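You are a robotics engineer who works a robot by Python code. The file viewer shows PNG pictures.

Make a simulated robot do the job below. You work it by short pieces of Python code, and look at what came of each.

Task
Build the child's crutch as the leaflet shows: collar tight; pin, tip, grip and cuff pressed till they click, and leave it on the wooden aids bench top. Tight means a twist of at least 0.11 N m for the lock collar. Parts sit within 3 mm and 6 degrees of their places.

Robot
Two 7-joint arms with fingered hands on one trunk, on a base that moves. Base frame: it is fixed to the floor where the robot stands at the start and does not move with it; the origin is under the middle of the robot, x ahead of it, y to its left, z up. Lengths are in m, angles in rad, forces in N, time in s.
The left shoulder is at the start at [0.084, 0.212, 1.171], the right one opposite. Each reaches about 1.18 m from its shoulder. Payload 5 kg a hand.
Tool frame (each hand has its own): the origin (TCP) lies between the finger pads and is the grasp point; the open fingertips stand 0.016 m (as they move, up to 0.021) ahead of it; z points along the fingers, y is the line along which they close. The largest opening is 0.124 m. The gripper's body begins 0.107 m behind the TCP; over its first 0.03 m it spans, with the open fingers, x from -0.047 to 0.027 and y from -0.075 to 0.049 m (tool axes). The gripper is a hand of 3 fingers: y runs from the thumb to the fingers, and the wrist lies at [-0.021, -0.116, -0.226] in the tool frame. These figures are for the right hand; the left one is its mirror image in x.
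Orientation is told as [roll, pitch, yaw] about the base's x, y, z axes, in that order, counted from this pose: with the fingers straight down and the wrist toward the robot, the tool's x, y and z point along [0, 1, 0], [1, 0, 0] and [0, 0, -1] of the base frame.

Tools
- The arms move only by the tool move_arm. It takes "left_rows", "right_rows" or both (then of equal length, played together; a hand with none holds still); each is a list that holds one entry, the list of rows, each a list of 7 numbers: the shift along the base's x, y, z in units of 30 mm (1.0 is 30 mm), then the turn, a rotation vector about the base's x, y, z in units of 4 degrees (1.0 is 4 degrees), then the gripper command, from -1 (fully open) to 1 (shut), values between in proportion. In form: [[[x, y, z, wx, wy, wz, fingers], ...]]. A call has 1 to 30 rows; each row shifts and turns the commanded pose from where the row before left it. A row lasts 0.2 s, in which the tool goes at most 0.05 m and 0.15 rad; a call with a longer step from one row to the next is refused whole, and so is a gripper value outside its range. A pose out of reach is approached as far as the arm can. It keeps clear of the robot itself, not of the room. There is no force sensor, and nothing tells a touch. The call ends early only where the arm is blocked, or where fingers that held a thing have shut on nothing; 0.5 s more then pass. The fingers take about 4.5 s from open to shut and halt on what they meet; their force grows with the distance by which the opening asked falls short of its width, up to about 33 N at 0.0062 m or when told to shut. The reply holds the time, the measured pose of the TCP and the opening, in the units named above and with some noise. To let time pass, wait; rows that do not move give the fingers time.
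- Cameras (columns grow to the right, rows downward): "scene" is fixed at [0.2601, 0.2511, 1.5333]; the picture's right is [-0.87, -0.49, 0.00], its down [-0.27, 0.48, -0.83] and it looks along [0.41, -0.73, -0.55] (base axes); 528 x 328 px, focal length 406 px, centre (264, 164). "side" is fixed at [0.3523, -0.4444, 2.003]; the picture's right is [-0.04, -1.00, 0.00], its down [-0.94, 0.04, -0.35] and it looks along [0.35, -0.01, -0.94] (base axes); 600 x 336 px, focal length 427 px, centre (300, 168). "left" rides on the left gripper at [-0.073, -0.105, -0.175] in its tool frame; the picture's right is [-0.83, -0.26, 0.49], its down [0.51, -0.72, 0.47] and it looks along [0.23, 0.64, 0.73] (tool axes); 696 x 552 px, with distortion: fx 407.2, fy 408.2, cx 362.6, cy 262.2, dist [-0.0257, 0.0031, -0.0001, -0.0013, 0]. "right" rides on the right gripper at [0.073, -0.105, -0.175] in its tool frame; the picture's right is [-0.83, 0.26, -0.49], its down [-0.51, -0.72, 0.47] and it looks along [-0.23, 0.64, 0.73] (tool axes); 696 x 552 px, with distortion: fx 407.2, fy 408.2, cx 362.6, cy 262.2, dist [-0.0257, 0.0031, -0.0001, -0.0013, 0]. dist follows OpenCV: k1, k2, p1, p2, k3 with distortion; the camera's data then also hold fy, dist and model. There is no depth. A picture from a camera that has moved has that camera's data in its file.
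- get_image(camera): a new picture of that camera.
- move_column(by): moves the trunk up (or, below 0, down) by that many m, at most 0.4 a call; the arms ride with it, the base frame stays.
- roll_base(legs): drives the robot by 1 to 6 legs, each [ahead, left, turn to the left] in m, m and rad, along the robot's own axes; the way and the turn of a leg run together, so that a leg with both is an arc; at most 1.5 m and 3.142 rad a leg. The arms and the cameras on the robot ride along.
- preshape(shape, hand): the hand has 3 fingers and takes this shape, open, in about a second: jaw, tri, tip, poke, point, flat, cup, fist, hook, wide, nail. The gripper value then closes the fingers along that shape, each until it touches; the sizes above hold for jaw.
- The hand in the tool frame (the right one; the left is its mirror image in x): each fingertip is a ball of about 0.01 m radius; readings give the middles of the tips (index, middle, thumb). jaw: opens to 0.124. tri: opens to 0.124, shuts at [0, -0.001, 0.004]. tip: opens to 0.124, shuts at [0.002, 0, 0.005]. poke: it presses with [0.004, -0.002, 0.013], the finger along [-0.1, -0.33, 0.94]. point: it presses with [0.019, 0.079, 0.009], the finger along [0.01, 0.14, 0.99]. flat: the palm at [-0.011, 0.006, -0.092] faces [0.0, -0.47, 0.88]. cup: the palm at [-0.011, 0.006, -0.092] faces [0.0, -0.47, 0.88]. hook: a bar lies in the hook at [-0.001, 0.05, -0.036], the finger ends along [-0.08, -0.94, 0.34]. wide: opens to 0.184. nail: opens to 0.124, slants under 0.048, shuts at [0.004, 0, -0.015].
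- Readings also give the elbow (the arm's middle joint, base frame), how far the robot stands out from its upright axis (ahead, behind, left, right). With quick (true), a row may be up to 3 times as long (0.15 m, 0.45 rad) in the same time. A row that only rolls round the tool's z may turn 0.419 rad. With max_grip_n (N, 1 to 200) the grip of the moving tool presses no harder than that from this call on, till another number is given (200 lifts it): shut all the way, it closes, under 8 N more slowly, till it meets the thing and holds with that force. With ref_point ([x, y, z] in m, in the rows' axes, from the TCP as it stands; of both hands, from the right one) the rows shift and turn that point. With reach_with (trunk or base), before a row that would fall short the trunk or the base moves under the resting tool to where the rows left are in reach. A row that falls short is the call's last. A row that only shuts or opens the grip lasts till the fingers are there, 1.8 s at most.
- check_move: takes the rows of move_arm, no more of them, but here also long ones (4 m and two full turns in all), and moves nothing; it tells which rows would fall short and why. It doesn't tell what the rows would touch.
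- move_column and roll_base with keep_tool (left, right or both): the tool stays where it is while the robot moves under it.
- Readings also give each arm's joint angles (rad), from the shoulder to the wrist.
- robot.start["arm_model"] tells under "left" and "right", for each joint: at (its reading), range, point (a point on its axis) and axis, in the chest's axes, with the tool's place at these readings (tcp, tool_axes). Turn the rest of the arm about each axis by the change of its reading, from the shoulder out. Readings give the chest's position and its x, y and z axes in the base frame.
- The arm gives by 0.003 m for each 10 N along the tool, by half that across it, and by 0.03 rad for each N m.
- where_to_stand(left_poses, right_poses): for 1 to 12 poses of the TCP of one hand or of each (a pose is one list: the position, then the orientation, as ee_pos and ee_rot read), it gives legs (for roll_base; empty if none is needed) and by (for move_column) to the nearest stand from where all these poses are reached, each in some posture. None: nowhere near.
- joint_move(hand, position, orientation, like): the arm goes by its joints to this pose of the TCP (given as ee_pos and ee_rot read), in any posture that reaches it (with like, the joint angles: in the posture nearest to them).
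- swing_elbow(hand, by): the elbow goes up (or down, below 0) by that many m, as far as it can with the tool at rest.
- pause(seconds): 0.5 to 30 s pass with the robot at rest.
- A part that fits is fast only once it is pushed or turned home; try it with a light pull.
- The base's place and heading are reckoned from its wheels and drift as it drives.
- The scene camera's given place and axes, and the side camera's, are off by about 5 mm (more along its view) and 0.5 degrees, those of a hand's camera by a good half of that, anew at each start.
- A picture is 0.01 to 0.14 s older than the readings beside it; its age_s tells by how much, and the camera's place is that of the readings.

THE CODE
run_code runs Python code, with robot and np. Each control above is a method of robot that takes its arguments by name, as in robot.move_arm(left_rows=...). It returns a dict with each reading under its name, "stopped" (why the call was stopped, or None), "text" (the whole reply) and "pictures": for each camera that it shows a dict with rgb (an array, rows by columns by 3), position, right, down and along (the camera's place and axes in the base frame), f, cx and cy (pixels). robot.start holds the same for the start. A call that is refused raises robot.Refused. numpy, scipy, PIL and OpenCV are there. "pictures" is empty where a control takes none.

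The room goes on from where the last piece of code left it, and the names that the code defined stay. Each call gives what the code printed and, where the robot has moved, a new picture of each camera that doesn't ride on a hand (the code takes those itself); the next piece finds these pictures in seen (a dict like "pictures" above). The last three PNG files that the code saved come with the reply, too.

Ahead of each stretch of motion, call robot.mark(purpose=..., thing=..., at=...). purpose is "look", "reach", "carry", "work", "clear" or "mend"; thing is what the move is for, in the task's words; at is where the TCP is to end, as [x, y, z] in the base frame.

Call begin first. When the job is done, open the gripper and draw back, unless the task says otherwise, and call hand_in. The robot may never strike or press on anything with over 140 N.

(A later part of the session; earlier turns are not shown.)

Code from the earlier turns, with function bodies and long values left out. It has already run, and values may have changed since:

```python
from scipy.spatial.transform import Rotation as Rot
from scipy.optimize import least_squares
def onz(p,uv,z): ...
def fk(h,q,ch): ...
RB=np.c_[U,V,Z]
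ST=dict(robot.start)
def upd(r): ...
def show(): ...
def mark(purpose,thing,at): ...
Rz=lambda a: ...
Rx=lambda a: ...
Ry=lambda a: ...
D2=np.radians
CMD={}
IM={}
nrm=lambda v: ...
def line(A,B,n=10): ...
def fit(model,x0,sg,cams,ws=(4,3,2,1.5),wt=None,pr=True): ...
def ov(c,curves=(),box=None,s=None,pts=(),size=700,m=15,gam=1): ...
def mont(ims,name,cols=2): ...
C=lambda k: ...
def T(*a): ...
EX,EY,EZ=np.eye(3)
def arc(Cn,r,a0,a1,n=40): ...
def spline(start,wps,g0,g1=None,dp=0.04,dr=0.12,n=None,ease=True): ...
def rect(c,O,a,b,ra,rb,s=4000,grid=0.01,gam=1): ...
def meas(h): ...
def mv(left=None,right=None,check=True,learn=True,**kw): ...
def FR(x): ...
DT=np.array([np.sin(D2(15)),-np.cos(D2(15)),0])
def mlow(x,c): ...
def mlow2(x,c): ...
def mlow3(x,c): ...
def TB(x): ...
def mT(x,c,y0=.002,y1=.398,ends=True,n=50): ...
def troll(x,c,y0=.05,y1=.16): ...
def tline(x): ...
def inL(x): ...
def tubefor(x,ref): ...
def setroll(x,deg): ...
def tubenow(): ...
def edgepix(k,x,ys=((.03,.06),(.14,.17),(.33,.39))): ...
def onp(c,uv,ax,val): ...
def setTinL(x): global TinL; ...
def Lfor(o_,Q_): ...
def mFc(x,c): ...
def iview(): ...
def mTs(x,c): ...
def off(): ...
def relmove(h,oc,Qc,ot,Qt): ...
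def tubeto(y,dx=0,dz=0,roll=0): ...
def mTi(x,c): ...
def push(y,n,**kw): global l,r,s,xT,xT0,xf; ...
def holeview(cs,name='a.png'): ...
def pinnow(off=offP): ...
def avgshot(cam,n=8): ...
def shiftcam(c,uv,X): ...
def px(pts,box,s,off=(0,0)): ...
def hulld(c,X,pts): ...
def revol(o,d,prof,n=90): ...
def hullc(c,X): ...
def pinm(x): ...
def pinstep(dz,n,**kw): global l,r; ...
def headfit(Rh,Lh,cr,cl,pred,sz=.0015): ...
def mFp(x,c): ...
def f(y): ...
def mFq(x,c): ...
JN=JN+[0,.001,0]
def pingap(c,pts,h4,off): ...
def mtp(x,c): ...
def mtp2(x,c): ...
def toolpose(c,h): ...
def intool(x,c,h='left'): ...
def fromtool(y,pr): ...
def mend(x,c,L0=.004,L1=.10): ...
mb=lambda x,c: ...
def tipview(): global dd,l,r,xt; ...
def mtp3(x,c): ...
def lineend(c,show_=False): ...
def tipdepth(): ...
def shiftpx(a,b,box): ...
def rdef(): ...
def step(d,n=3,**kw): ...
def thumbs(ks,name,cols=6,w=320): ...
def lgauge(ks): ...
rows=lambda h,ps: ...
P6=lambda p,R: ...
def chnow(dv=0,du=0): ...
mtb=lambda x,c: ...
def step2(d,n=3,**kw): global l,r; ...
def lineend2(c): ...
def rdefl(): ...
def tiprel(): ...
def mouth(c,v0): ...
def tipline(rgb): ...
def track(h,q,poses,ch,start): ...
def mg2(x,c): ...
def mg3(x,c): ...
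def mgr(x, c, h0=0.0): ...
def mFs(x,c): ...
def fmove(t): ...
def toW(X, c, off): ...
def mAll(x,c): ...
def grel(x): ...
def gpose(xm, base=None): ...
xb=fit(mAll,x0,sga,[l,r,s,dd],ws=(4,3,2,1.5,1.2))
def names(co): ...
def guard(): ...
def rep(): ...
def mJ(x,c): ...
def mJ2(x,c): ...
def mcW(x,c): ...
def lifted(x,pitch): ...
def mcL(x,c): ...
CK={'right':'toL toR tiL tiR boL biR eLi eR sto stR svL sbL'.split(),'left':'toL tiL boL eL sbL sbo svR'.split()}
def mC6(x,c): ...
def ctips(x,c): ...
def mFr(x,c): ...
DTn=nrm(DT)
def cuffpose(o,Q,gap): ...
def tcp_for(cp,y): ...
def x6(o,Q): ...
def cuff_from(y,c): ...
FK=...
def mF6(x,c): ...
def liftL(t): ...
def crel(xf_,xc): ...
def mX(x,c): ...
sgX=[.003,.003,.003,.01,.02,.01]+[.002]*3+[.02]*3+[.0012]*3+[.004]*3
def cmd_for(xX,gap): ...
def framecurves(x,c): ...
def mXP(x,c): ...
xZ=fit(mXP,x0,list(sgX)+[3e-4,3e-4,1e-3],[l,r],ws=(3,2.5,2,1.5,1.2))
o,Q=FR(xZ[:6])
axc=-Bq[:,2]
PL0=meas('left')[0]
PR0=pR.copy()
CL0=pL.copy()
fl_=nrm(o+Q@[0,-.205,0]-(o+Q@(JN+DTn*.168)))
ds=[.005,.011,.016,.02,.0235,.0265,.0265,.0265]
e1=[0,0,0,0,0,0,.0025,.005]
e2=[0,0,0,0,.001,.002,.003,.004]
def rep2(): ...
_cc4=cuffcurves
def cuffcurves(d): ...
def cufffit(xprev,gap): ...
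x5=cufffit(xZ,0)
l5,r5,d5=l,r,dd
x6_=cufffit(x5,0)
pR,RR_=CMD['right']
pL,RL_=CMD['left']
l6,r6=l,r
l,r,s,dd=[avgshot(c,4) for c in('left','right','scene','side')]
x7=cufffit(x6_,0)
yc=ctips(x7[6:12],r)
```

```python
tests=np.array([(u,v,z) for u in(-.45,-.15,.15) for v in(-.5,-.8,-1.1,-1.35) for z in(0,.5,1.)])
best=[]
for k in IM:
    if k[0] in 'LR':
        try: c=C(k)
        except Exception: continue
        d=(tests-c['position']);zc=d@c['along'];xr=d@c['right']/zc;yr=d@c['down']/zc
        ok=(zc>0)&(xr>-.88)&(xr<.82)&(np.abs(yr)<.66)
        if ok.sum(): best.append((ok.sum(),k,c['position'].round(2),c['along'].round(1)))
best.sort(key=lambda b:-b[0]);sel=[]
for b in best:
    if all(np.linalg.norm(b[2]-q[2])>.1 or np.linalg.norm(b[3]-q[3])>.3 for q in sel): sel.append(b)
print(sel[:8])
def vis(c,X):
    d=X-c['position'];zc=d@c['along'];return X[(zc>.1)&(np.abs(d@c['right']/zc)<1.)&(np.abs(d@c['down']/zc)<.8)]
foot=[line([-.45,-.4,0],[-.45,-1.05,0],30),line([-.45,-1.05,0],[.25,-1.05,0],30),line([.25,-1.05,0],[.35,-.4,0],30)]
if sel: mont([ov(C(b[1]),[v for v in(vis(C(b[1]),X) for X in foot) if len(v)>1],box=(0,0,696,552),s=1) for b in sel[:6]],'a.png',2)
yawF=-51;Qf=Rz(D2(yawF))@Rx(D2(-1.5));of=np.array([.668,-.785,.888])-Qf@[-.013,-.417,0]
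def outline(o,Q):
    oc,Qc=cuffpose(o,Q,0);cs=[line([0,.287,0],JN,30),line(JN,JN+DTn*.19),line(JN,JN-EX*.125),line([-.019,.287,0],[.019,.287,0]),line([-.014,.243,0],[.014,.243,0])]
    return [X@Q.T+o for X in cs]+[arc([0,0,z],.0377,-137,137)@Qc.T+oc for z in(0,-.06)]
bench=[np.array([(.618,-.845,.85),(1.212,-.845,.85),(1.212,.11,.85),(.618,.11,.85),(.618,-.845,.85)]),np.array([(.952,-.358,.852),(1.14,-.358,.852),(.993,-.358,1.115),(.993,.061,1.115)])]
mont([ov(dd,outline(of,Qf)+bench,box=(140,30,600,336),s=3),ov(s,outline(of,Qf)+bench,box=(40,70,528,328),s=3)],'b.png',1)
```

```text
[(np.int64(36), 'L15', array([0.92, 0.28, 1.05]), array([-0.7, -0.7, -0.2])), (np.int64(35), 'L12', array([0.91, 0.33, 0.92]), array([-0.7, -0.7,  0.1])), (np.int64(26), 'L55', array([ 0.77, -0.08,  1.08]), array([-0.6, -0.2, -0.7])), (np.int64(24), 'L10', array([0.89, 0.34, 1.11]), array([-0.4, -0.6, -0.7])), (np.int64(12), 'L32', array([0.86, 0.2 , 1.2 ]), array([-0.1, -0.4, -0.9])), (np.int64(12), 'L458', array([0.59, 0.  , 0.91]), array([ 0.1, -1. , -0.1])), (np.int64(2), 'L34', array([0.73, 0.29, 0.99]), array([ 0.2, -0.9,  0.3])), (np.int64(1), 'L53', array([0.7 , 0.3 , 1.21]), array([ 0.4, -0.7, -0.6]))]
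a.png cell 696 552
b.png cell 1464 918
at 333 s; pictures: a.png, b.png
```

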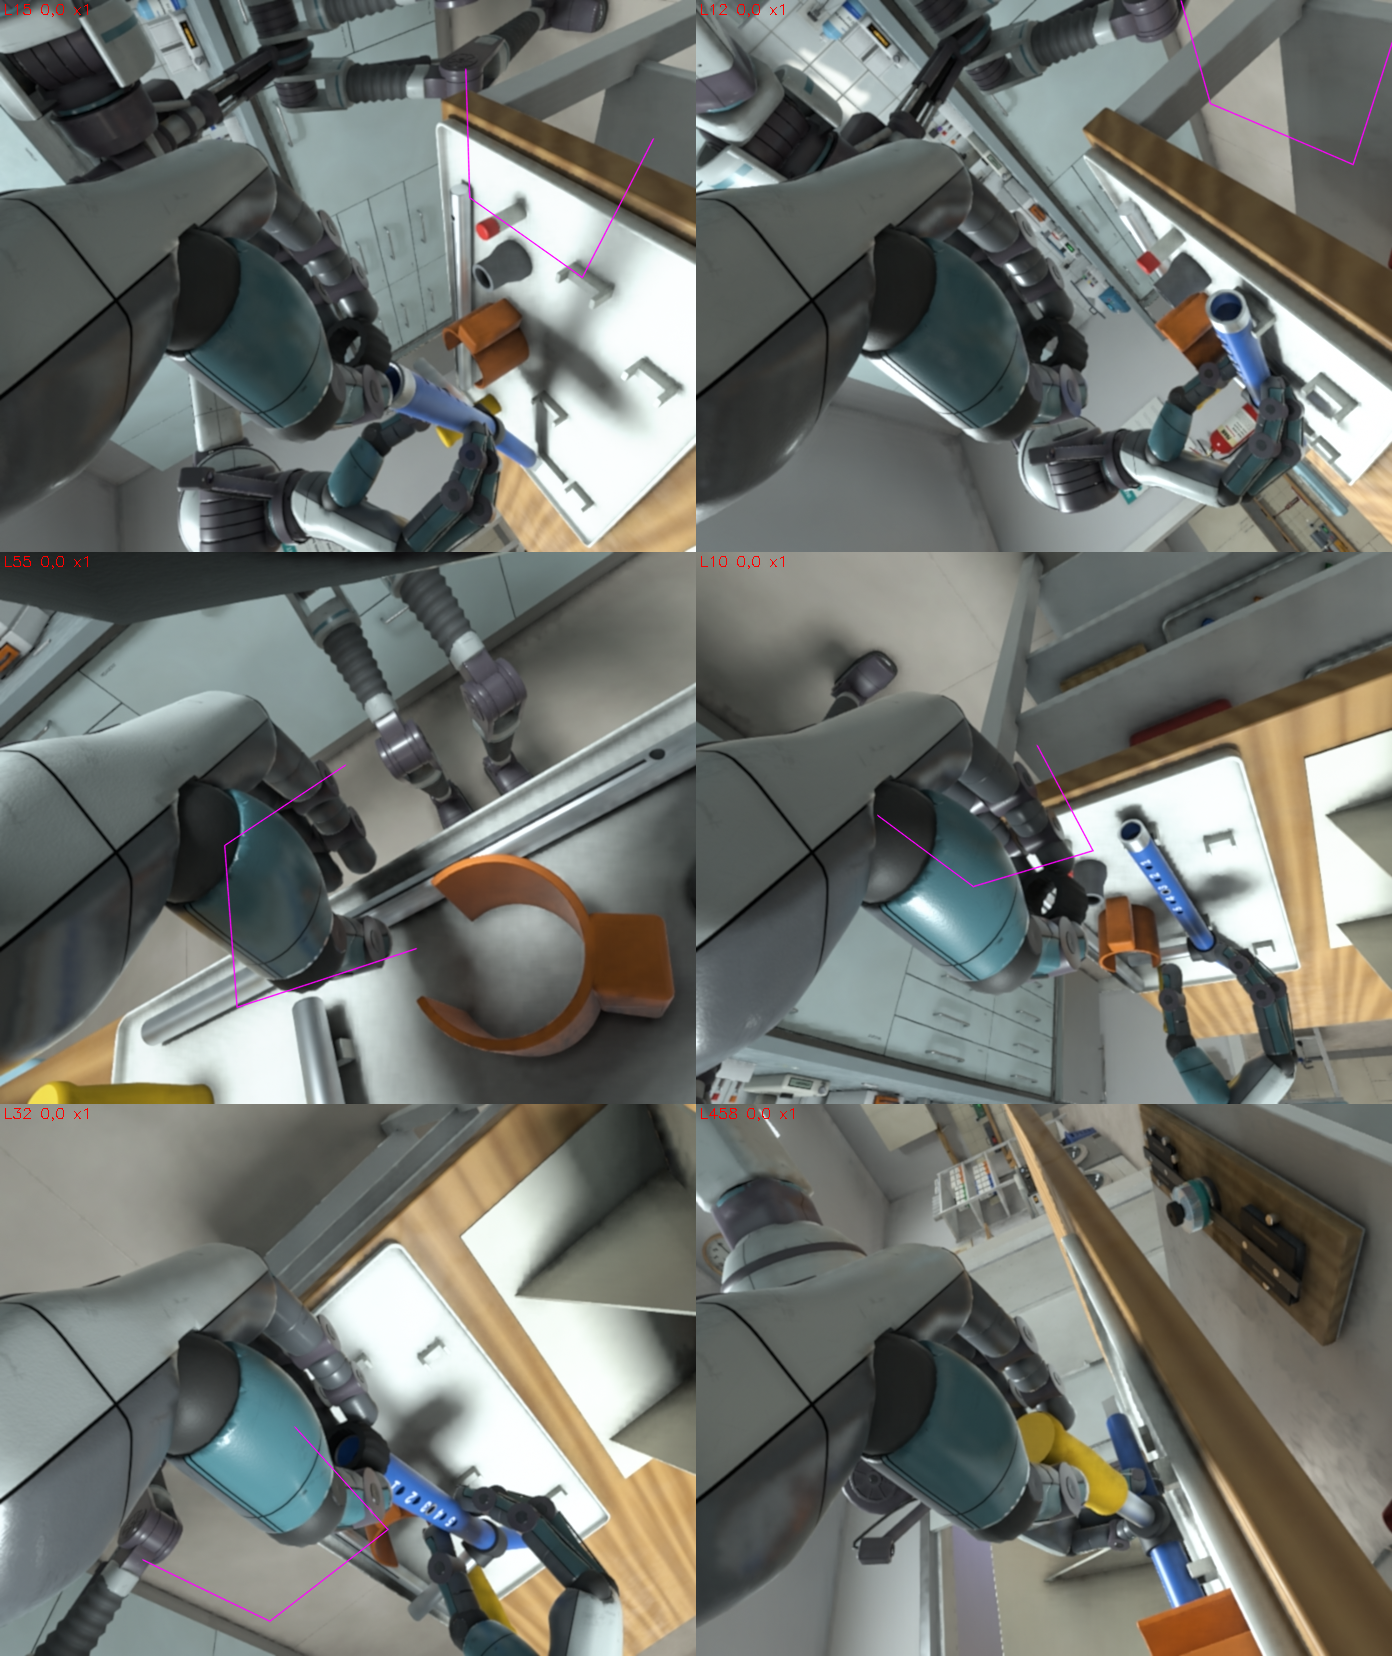

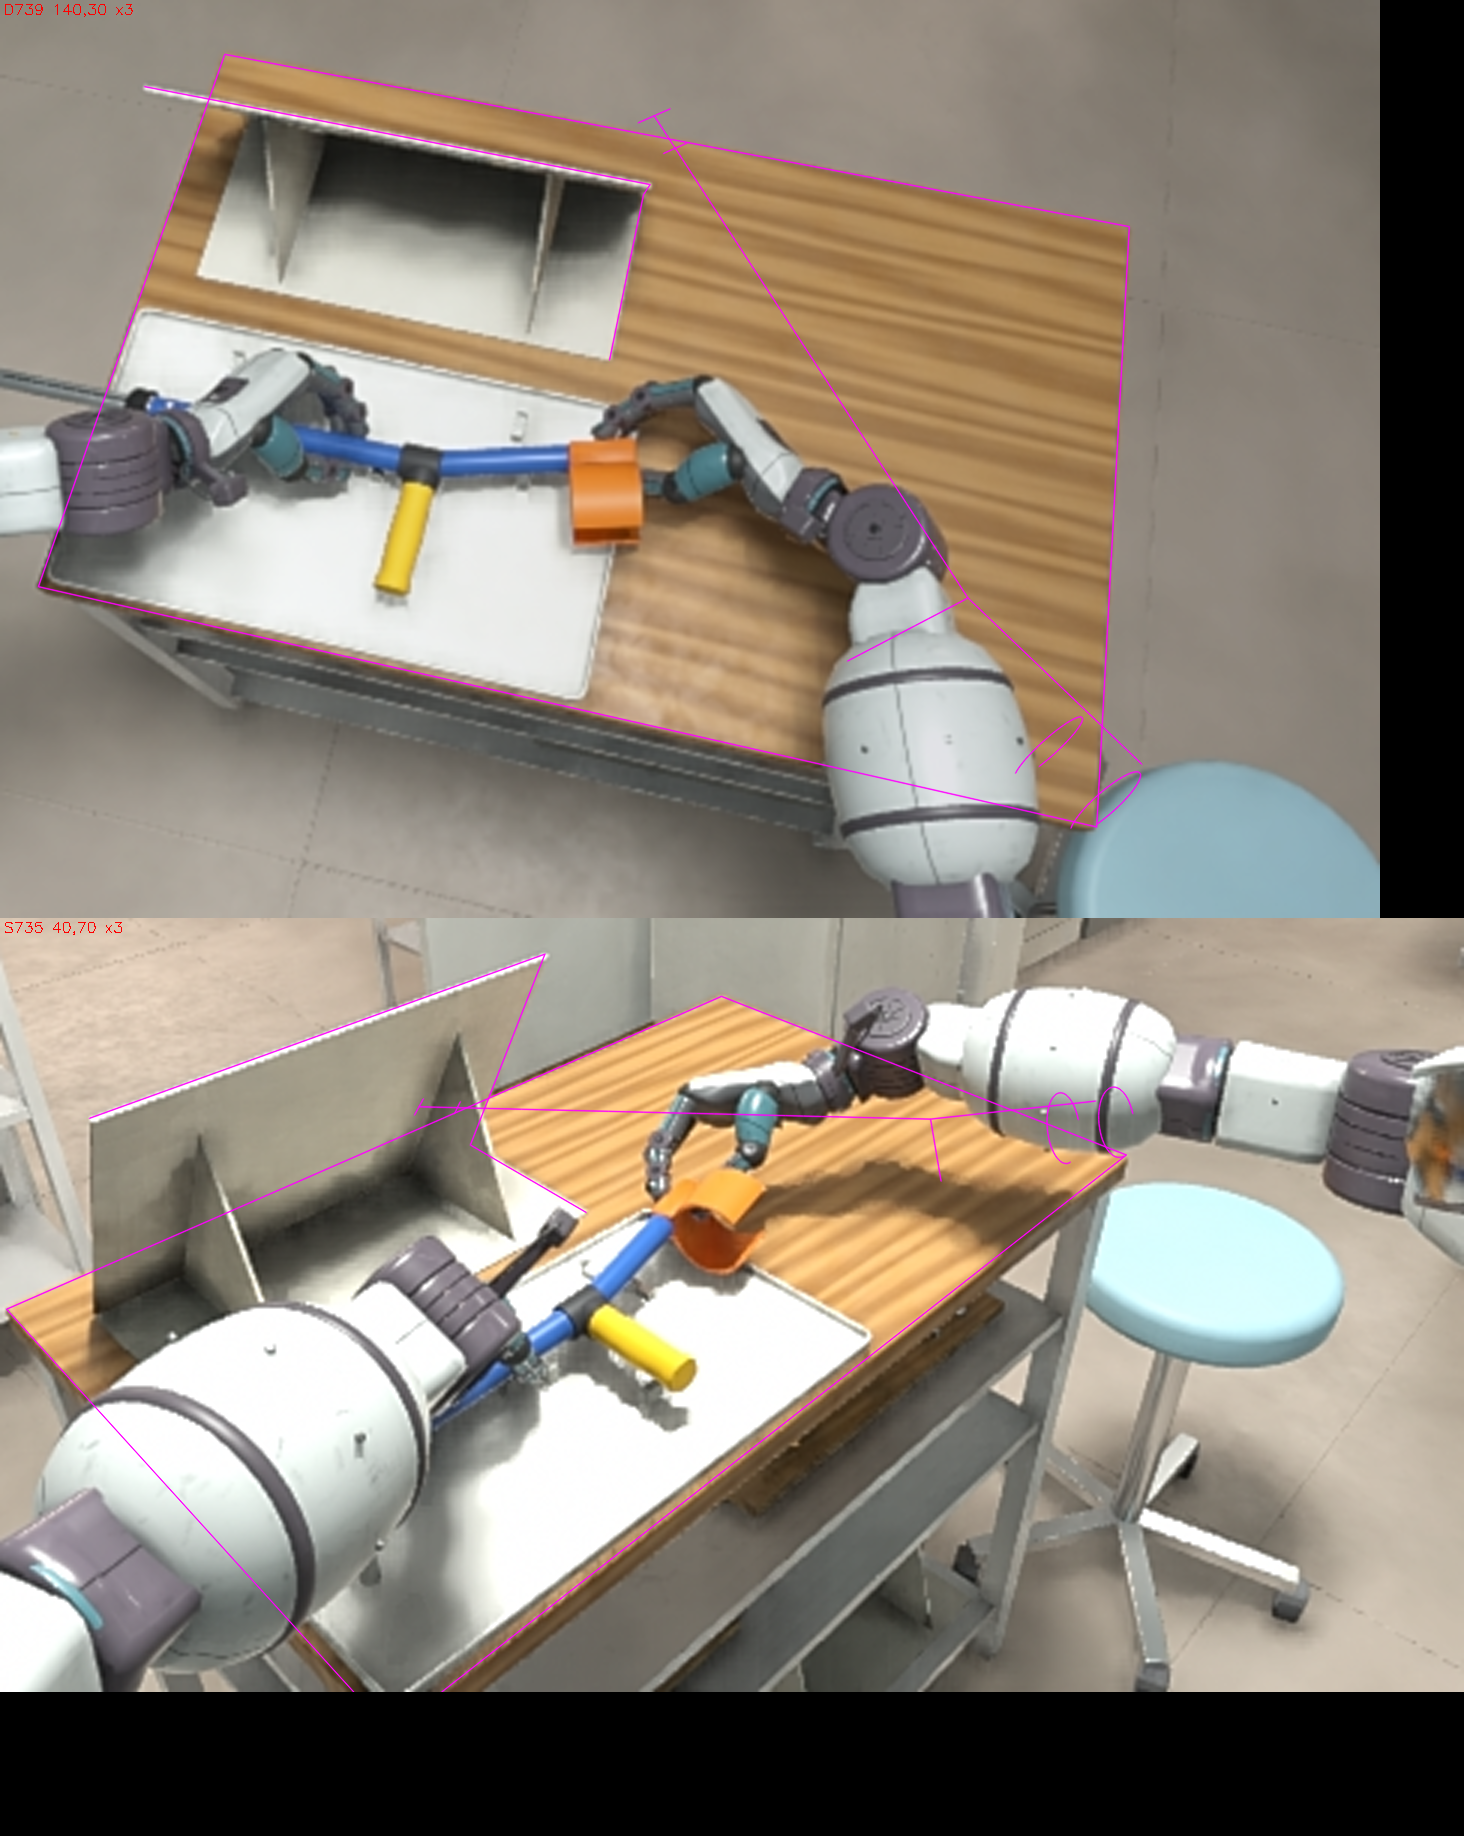

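```python
ims=[]
for k in('L55','L32','L10'):
    c=C(k);im=rect(c,[0,0,0],EX,EY,(-1.1,.5),(-1.7,.6),s=400,grid=.2,gam=.8);ims.append(im)
mont(ims,'a.png',3)
for p in[(1290,1615-918),(1152,1690-918)]: print('stool caster',onz(s,np.array([40,70])+np.array(p)/3,0))
print('stool seat',onz(s,np.array([40,70])+np.array([1340,1285-918])/3,.55))
```

```text
a.png cell 640 920
stool caster [ 0.3424 -1.1965  0.    ]
stool caster [ 0.4326 -0.9298  0.    ]
stool seat [ 0.4459 -1.2368  0.55  ]
at 333 s; pictures: a.png
```

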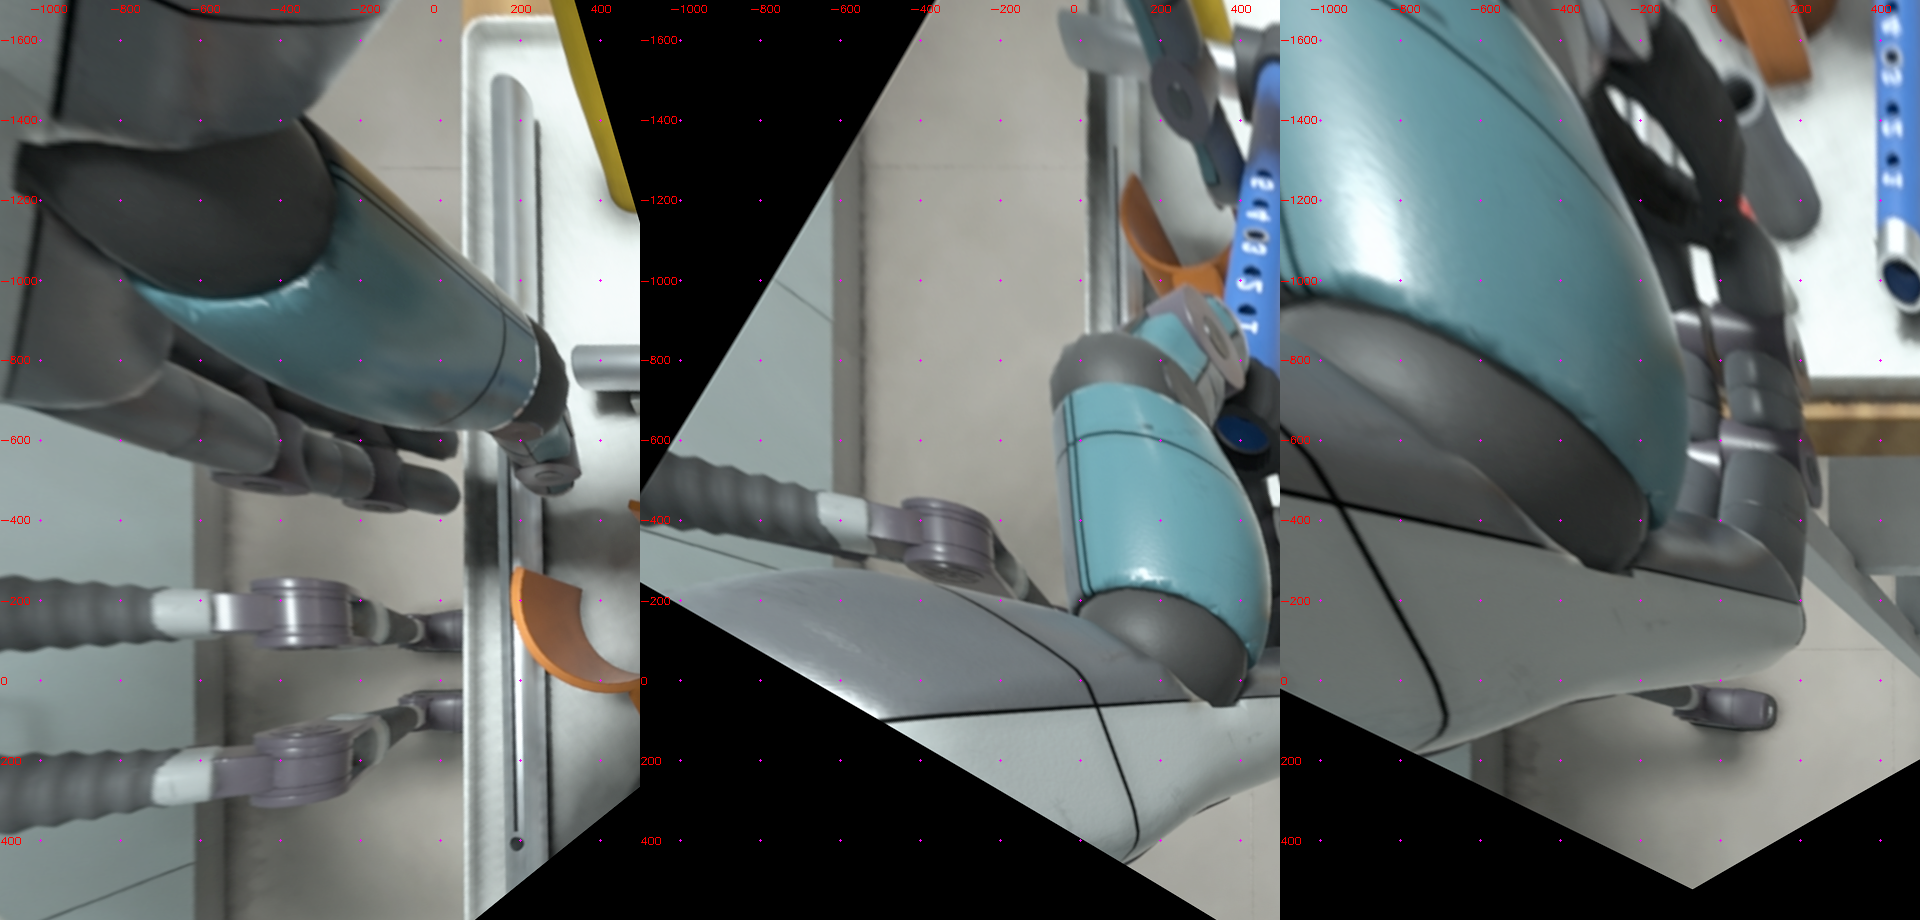

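```python
pR,RR_=CMD['right'];pL,RL_=CMD['left']
H0={'left':(pL-fl_*.0022,RL_),'right':(pR+fl_*.0037,RR_)};F0=FR(x7[:6])
def hands(F,F0,H0): M=F[1]@F0[1].T;return {h:(F[0]+M@(H0[h][0]-F0[0]),M@H0[h][1]) for h in H0}
YG=np.array([0,-.205,0])
def Fat(pc,yaw,pitch,roll=0): Q=Rz(D2(yaw))@Rx(D2(pitch))@Ry(D2(roll));return np.array(pc)-Q@YG,Q
pc0=F0[0]+F0[1]@YG;print(pc0,Rot.from_matrix(F0[1]).as_euler('ZXY',degrees=True))
F1=Fat(pc0+[0,0,.05],-1.3,-1.5,1.4);H1=hands(F1,F0,H0)
bx=np.r_[(RB.T@np.r_[ST['robot x, y, heading'][:2],0])[:2],0];hd=ST['robot x, y, heading'][2]+D2(14.6)
def arcmove(a,l_,th): return Rz(hd)@np.array([(np.sin(th)*a-(1-np.cos(th))*l_)/th,((1-np.cos(th))*a+np.sin(th)*l_)/th,0])
old=lambda X:toW(X,dd,xb[11:])
stand=np.vstack([line((1.14,-.358,.852),(.993,-.358,1.115),40),line((.965,-.28,.852),(1.03,-.28,1.05),30),line((.965,-.02,.852),(1.03,-.02,1.05),30),line((.993,-.358,1.115),(.993,.061,1.115),40)])
def clear(F): X=old(line([0,.287,0],[0,0,0],30)@F[1].T+F[0]);return np.linalg.norm(X[:,None]-stand[None],axis=2).min()
ql=np.array(ST['left_joint angles']);qr=np.array(ST['right_joint angles'])
for leg in([.05,-.29,D2(-30)],[.06,-.24,D2(-35)],[.07,-.18,D2(-40)]):
    cl=[]
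    for t in np.linspace(.05,1,20):
        M=Rz(leg[2]*t);db=arcmove(leg[0]*t,leg[1]*t,leg[2]*t);F2=(bx+db+M@(F1[0]-bx),M@F1[1]);cl.append(clear(F2))
    c0=chnow();c2=(bx+db+M@(c0[0]-bx),M@c0[1]);H2=hands(F2,F0,H0)
    pcf=of+Qf@YG-[.008,.008,0];F3=Fat(pcf,-51.6,-1.5,-5);F25=Fat(pcf-F3[1][:,1]*.08+[0,0,.03],-51.6,-1.5,-5)
    print(leg,'base',bx+db,'clear %.3f'%min(cl),'pc',F2[0]+F2[1]@YG,'tip',F2[0]+F2[1]@[0,.287,0],pcf)
    for h,q in(('left',ql),('right',qr)):
        b,q2=track(h,q,[H2[h],hands(F25,F0,H0)[h],hands(F3,F0,H0)[h]],c2,H2[h]);pts=fk(h,q2,c2)[2]
        arm=np.vstack([line(pts[3],pts[5],20)]);print('  ',h,b,q2.round(2),'elbow',pts[3].round(2),'wrist',pts[5].round(2),'to stand %.3f'%np.linalg.norm(old(arm)[:,None]-stand[None],axis=2).min())
guard()
```

```text
[ 0.7942 -0.1465  0.8946] [-1.3355 -4.1446  1.3208]
[0.05, -0.29, np.float64(-0.5235987755982988)] base [-0.047  -0.3727  0.    ] clear 0.090 pc [ 0.6228 -0.8321  0.9446] tip [ 0.8783 -0.4119  0.9317] [ 0.8329 -0.6697  0.8825]
   left [np.float64(0.7), np.float64(1.0), np.float64(1.06)] [ 1.79  0.83 -1.28  1.35  1.8  -0.75  0.09] elbow [ 0.59 -0.12  1.07] wrist [ 0.85 -0.48  1.05] to stand 0.191
   right [np.float64(0.51), np.float64(0.71), np.float64(0.8)] [ 1.56  0.81 -1.19  1.71  0.86 -0.38  1.48] elbow [ 0.02 -1.03  0.99] wrist [ 0.45 -0.94  0.98] to stand 0.797
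[0.06, -0.24, np.float64(-0.6108652381980153)] base [-0.0344 -0.3263  0.    ] clear 0.076 pc [ 0.5927 -0.8423  0.9446] tip [ 0.8839 -0.446   0.9317] [ 0.8329 -0.6697  0.8825]
   left [np.float64(0.7), np.float64(0.97), np.float64(1.1)] [ 1.8   0.9  -1.31  1.4   1.76 -0.7   0.19] elbow [ 0.62 -0.1   1.08] wrist [ 0.85 -0.48  1.05] to stand 0.189
   right [np.float64(0.51), np.float64(0.83), np.float64(0.91)] [ 1.66  0.75 -1.29  1.61  1.14 -0.31  1.22] elbow [ 0.01 -0.99  1.01] wrist [ 0.45 -0.94  0.98] to stand 0.797
[0.07, -0.18, np.float64(-0.6981317007977318)] base [-0.0147 -0.2727  0.    ] clear 0.065 pc [ 0.5652 -0.8414  0.9446] tip [ 0.8898 -0.4719  0.9317] [ 0.8329 -0.6697  0.8825]
   left [np.float64(0.7), np.float64(0.95), np.float64(1.07)] [ 1.79  0.95 -1.31  1.44  1.67 -0.66  0.31] elbow [ 0.65 -0.09  1.08] wrist [ 0.85 -0.48  1.05] to stand 0.185
   right [np.float64(0.51), np.float64(0.96), np.float64(1.02)] [ 1.64  0.66 -1.23  1.49  1.5  -0.36  0.8 ] elbow [ 0.01 -0.93  1.  ] wrist [ 0.45 -0.94  0.98] to stand 0.797
at 333 s; pictures: none, as the robot has not moved
```

```python
mark('carry',"child's crutch",hands(F3,F0,H0)['left'][0])
Fs=[Fat(pc0+[0,0,.055*t],-1.3355,-4.1446+2.6*t,1.3208) for t in(0,.1,.3,.55,.8,1)]
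Hs=[hands(F,F0,H0) for F in Fs]
res=mv([H['left']+(1,) for H in Hs],[H['right']+(1,) for H in Hs],learn=False)
l,r,s,dd=[avgshot(c,3) for c in('left','right','scene','side')];show()
x0=x7.copy();x0[:6]=x6(*Fs[-1]);x8=cufffit(x0,0);yc=ctips(x8[6:12],r);print(x0[:6])
mont([l['rgb'],r['rgb']],'a.png')
```

```text
left err mm [ 0.1  0.7 -0.6] deg [-0.09  0.16 -0.3 ] w 0.0172 [[-0.008, 0.019, 0.0054], [0.0151, 0.0189, 0.0049], [-0.0001, -0.0199, 0.0026]]
right err mm [0.2 0.6 0.7] deg [-0.07 -0.09  0.08] w 0.0166 [[0.0078, 0.0173, 0.0053], [-0.017, 0.0163, 0.0044], [0.0003, -0.022, 0.0031]]
t 334.6 stopped None base [-0.0362, -0.0769, -0.272] chest [0.03, -0.0946, 1.1834]
left [ 0.795  -0.1459  0.9495] [-30.    0.2  -0.8] w 0.0172 q [2.229, 0.635, -1.789, 1.812, 1.021, -0.777, 1.641] elb [0.4812 0.3759 1.2084]
right [ 0.8348 -0.3859  0.9603] [60.2 -0.5 12.7] w 0.0166 q [1.74, 1.002, -1.225, 1.293, 2.445, -0.885, -0.04] elb [ 0.3296 -0.6863  1.0781]
fit [ 0.7991  0.0591  0.9433 -0.0303  0.0234 -0.0239  0.7914 -0.416   0.9571  1.5388  0.2084  0.1588  0.0003 -0.0002 -0.0009  0.0018 -0.0008  0.0036] sd(e-3) [0.52 0.3  1.05 2.99 2.6  1.63 0.05 0.12 0.12 1.07 1.81 1.76 0.28 0.36 0.31 2.86 2.74 1.56] n 378 med 0.29
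mouth rel. peg root (in-plane, up, gap) mm [ 0.78 -0.6   0.91] rot deg [ 0.2  -0.18 -0.24]
tips in cuff mm [array([ 66.3,  10.3, -27.2]), array([ 66.1, -11. , -14.5]), array([ 27.2,   3.1, -22.2])]
[ 0.7989  0.0584  0.944  -0.0267  0.0234 -0.0236]
a.png cell 696 552
at 335 s; pictures: scene, side, a.png
```

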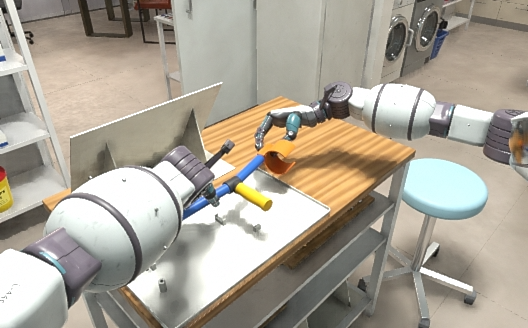

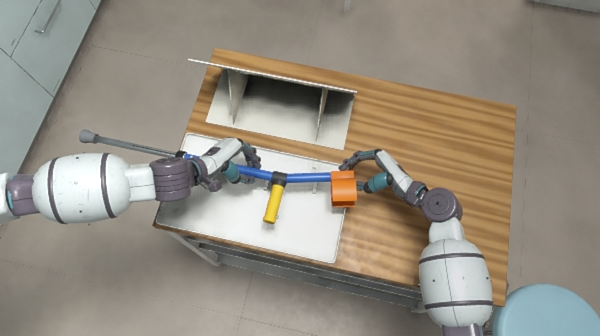

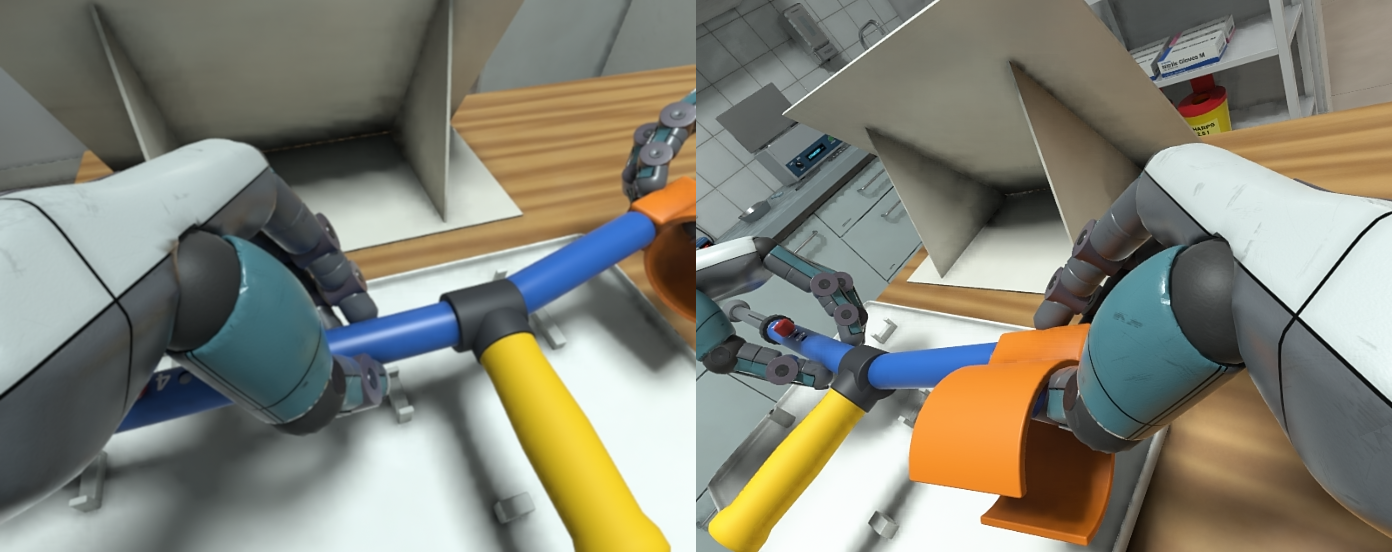

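```python
Hm={h:meas(h) for h in CMD};Cprev=dict(CMD);b0=np.array(ST['robot x, y, heading']);F8=FR(x8[:6])
res=upd(robot.roll_base(legs=[[.06,-.26,float(D2(-32))]]));print(res['stopped']);show()
b1=np.array(ST['robot x, y, heading']);M=Rz(b1[2]-b0[2]);p0_=RB.T@np.r_[b0[:2],0];p1_=RB.T@np.r_[b1[:2],0]
mvb=lambda P_:(p1_+M@(P_[0]-p0_),M@P_[1])
for h in CMD:
    CMD[h]=mvb(Cprev[h]);print(h,(meas(h)[0]-CMD[h][0])*1000,np.degrees(Rot.from_matrix(meas(h)[1]@CMD[h][1].T).as_rotvec()))
l,r,s,dd=[avgshot(c,3) for c in('left','right','scene','side')]
def mX(x,c):
    cs=mF6(x[:6],c)+mC6(x[6:12],c)
    if c['name']=='left':
        M=Rot.from_rotvec(x[15:18]).as_matrix();cs=[(X-CX0)@M.T+CX0+x[12:15] for X in cs]
    return cs
CX0=mvb((np.array([.82,-.35,.95]),np.eye(3)))[0]
x0=x8.copy();x0[:6]=x6(*mvb(F8));x0[12:]=0;x9=cufffit(x0,0);yc=ctips(x9[6:12],r)
mont([l['rgb'],r['rgb']],'a.png')
mont([ov(dd,[old(X) for X in outline(*FR(x9[:6]))]+bench,box=(140,30,600,336),s=3),ov(s,[old(X) for X in outline(*FR(x9[:6]))],box=(40,70,528,328),s=3)],'b.png',1)
```

```text
None
t 337.9 stopped None base [-0.1222, -0.3272, -0.842] chest [-0.0747, -0.374, 1.1833]
left [ 0.6163 -0.8293  0.9497] [-30.1   0.1 -33.2] w 0.0172 q [2.229, 0.637, -1.787, 1.813, 1.021, -0.777, 1.641] elb [ 0.6325 -0.2217  1.207 ]
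right [ 0.5209 -1.053   0.9594] [ 60.2  -0.4 -19.5] w 0.0166 q [1.74, 1.002, -1.225, 1.295, 2.445, -0.885, -0.038] elb [-0.0635 -1.0372  1.0765]
left [ 3.2433  7.7819 -0.3546] [-0.0887  0.2276 -0.0169]
right [ 3.9229  7.111  -0.3386] [-0.1011  0.0007  0.47  ]
fit [ 0.7274 -0.6586  0.9411 -0.027   0.031  -0.5867  0.4677 -1.0558  0.9563  1.5342 -0.2281 -0.2884  0.0002 -0.0007  0.0002  0.0011  0.0021 -0.0003] sd(e-3) [0.51 0.29 1.07 2.67 3.25 1.57 0.09 0.1  0.12 1.13 1.81 1.66 0.12 0.41 0.3  2.42 3.13 1.56] n 373 med 0.27
mouth rel. peg root (in-plane, up, gap) mm [ 1.09 -1.16  0.44] rot deg [ 0.06 -0.29 -0.27]
tips in cuff mm [array([ 66.5,  10.4, -27.9]), array([ 66.2, -11.1, -15.4]), array([ 27.4,   3.2, -22.9])]
a.png cell 696 552
b.png cell 1464 918
at 338 s; pictures: scene, side, a.png, b.png
```

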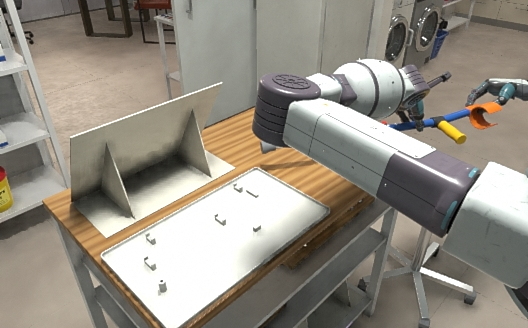

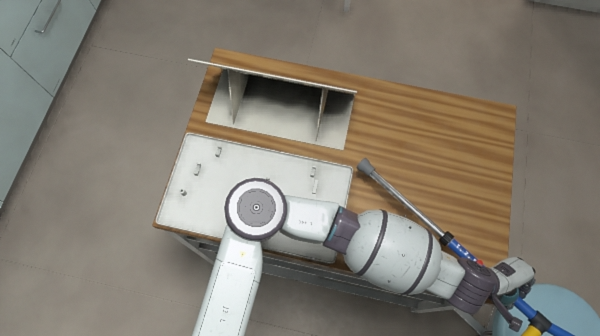

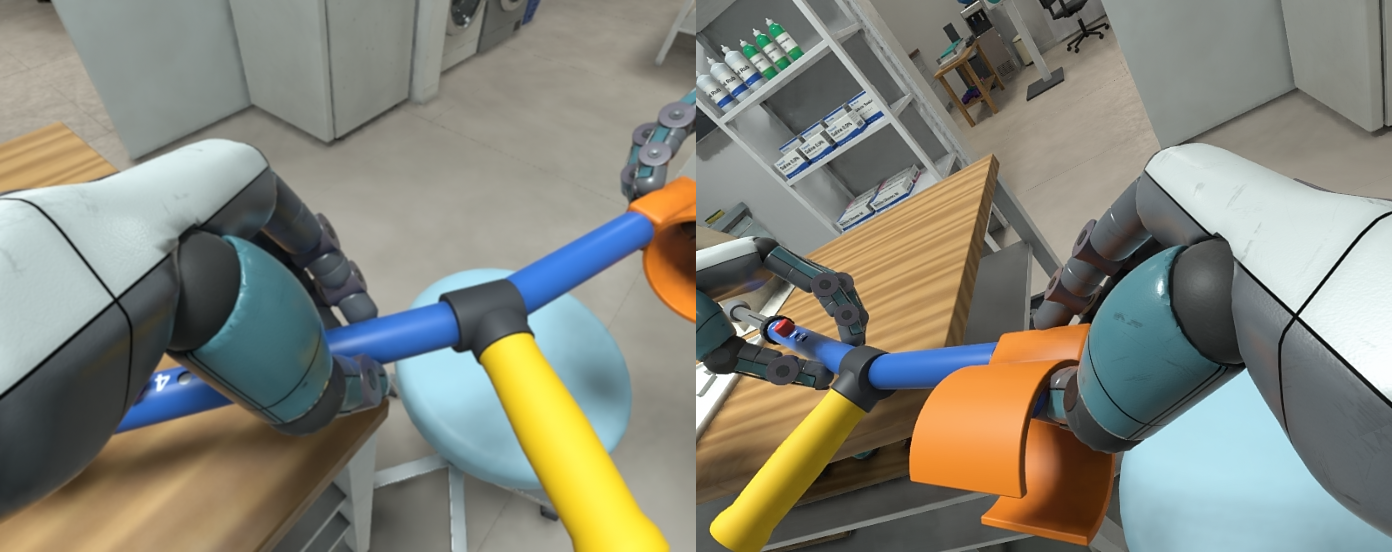

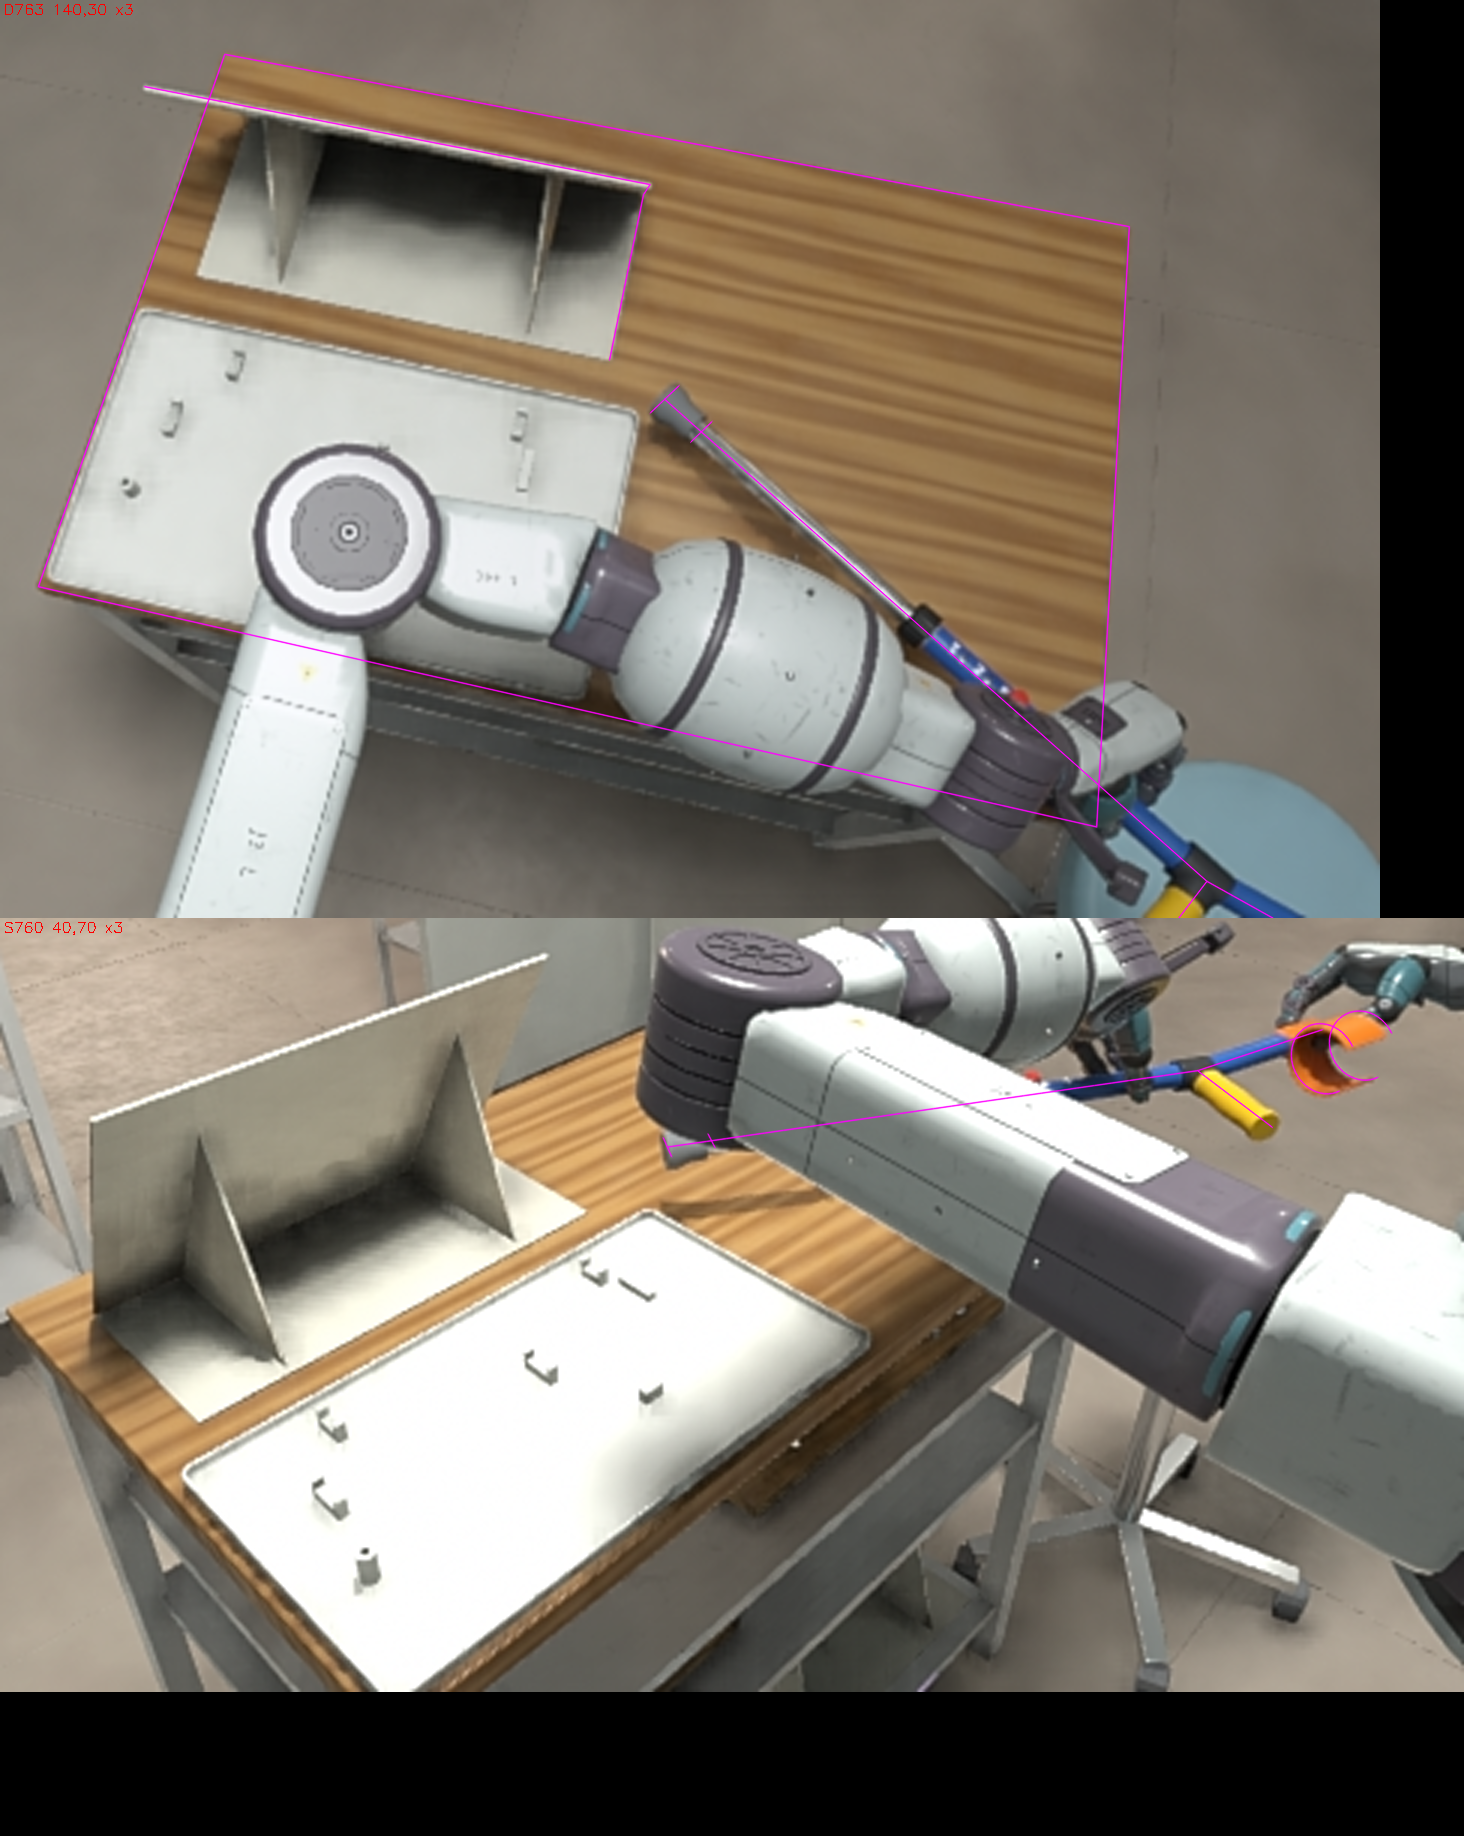

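```python
dv0=Cprev['right'][0]-Cprev['left'][0];dv1=meas('right')[0]-meas('left')[0];yaw=np.arctan2(dv1[1],dv1[0])-np.arctan2(dv0[1],dv0[0]);print(np.degrees(yaw))
M=Rz(yaw);m0=(Cprev['right'][0]+Cprev['left'][0])/2;m1=(meas('right')[0]+meas('left')[0])/2
for h in CMD: CMD[h]=(m1+M@(Cprev[h][0]-m0),M@Cprev[h][1])
H0=dict(CMD);F0=FR(x9[:6])
# rest pose: ring, grip end and tip on the wood
def hts(p):
    F=Fat([0,0,p[0]],0,p[1],p[2]);return np.array([(F[0]+F[1]@v)[2]-rr-.85 for v,rr in(([-.0127,-.4173,0],.0377),([-.12,-.2793,0],.0165),([0,.284,0],.0195))])
pr_=least_squares(hts,[.88,-1.5,-9]).x;print(pr_)
Qf=Fat([0,0,0],-51,*pr_[1:])[1];of=np.array([.660,-.791,0])-Qf@[-.013,-.417,0];pco=of+Qf@YG;pco[2]=pr_[0]
pcf=pco.copy()
for i in range(3): pcf[:2]+=(pco-old(pcf))[:2]
Ffin=Fat(pcf,-51.5,*pr_[1:]);dirn=Ffin[1][:,1]
cen=lambda F:(F[0]+F[1]@YG,F[1]);unc=lambda p,R:(p-R@YG,R)
wp=[cen(Fat([.70,-.785,.945],-47,-1.5,-3)),(pcf-dirn*.06+[0,0,.04],Fat(pcf,-51.5,pr_[1],-7.5)[1]),(pcf+[0,0,.018],Ffin[1])]
Fs=[unc(p,R) for p,R,g in spline(cen(F0),wp,1,dp=.02,dr=.04)];print(len(Fs))
for F in Fs[::2]+Fs[-1:]: print(cen(F)[0].round(3),'tip',old(F[0]+F[1]@[0,.287,0]).round(3),'clear %.3f'%clear(F))
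assert min(clear(F) for F in Fs)>.035
Hs=[hands(F,F0,H0) for F in Fs]
mark('carry',"child's crutch",hands(Ffin,F0,H0)['left'][0])
res=mv([H['left']+(1,) for H in Hs],[H['right']+(1,) for H in Hs],learn=False)
l,r,s,dd=[avgshot(c,3) for c in('left','right','scene','side')];show()
CX0=Fs[-1][0]+Fs[-1][1]@(JN+DT*.13)
x0=x9.copy();x0[:6]=x6(*Fs[-1]);x0[12:]=0;x10=cufffit(x0,0);yc=ctips(x10[6:12],r);print(x0[:6])
mont([l['rgb'],r['rgb']],'a.png')
mont([ov(dd,[old(X) for X in outline(*FR(x10[:6]))]+bench,box=(140,30,600,336),s=3),ov(s,[old(X) for X in outline(*FR(x10[:6]))],box=(40,70,528,328),s=3)],'b.png',1)
```

```text
-32.492160924569724
[ 0.8836 -1.6537 -9.2376]
17
[ 0.623 -0.826  0.948] tip [ 0.911 -0.416  0.931] clear 0.156
[ 0.643 -0.818  0.948] tip [ 0.952 -0.423  0.931] clear 0.141
[ 0.667 -0.805  0.947] tip [ 1.001 -0.431  0.931] clear 0.110
[ 0.696 -0.788  0.945] tip [ 1.056 -0.439  0.932] clear 0.088
[ 0.726 -0.763  0.941] tip [ 1.1   -0.428  0.927] clear 0.070
[ 0.757 -0.733  0.933] tip [ 1.14  -0.408  0.918] clear 0.060
[ 0.784 -0.708  0.924] tip [ 1.173 -0.392  0.909] clear 0.064
[ 0.806 -0.69   0.913] tip [ 1.196 -0.373  0.898] clear 0.060
[ 0.826 -0.675  0.902] tip [ 1.215 -0.358  0.887] clear 0.057
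[ 0.826 -0.675  0.902] tip [ 1.215 -0.358  0.887] clear 0.057
left err mm [-1.3 -1.  -0.4] deg [ 0.01  0.18 -0.08] w 0.0172 [[-0.008, 0.019, 0.0054], [0.0153, 0.0193, 0.0046], [-0.0001, -0.0199, 0.0026]]
right err mm [-0.9 -1.4  1.4] deg [ 0.05  0.14 -0.02] w 0.0166 [[0.0078, 0.0173, 0.0053], [-0.017, 0.0163, 0.0044], [-0.0008, -0.0223, 0.0026]]
t 342.5 stopped None base [-0.1225, -0.3276, -0.842] chest [-0.0754, -0.3757, 1.183]
left [ 0.8268 -0.6756  0.9034] [-29.9 -10.4 -50.7] w 0.0172 q [1.997, 0.895, -1.606, 1.442, 1.943, -0.522, 0.108] elb [ 0.6158 -0.0993  1.1311]
right [ 0.667  -0.8597  0.9202] [ 58.  -10.5 -37.1] w 0.0166 q [2.346, 0.719, -2.272, 1.7, 2.244, 0.293, 0.578] elb [ 0.0697 -1.0237  1.2351]
fit [ 0.9874 -0.5478  0.8949 -0.0993 -0.1376 -0.8942  0.6162 -0.8469  0.9096  1.3968 -0.5858 -0.4011 -0.0016  0.0008  0.0007  0.0018  0.001   0.001 ] sd(e-3) [0.61 0.45 1.05 2.74 3.5  1.98 0.12 0.06 0.11 1.32 1.95 1.79 0.19 0.46 0.29 2.69 3.06 2.12] n 374 med 0.3
mouth rel. peg root (in-plane, up, gap) mm [0.1  0.47 2.49] rot deg [-0.05 -0.4  -0.11]
tips in cuff mm [array([ 66.8,   9.7, -27.7]), array([ 66.4, -11.8, -15.3]), array([ 27.4,   2. , -21.8])]
[ 0.9861 -0.5471  0.8957 -0.0993 -0.1372 -0.8945]
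a.png cell 696 552
b.png cell 1464 918
at 343 s; pictures: scene, side, a.png, b.png
```

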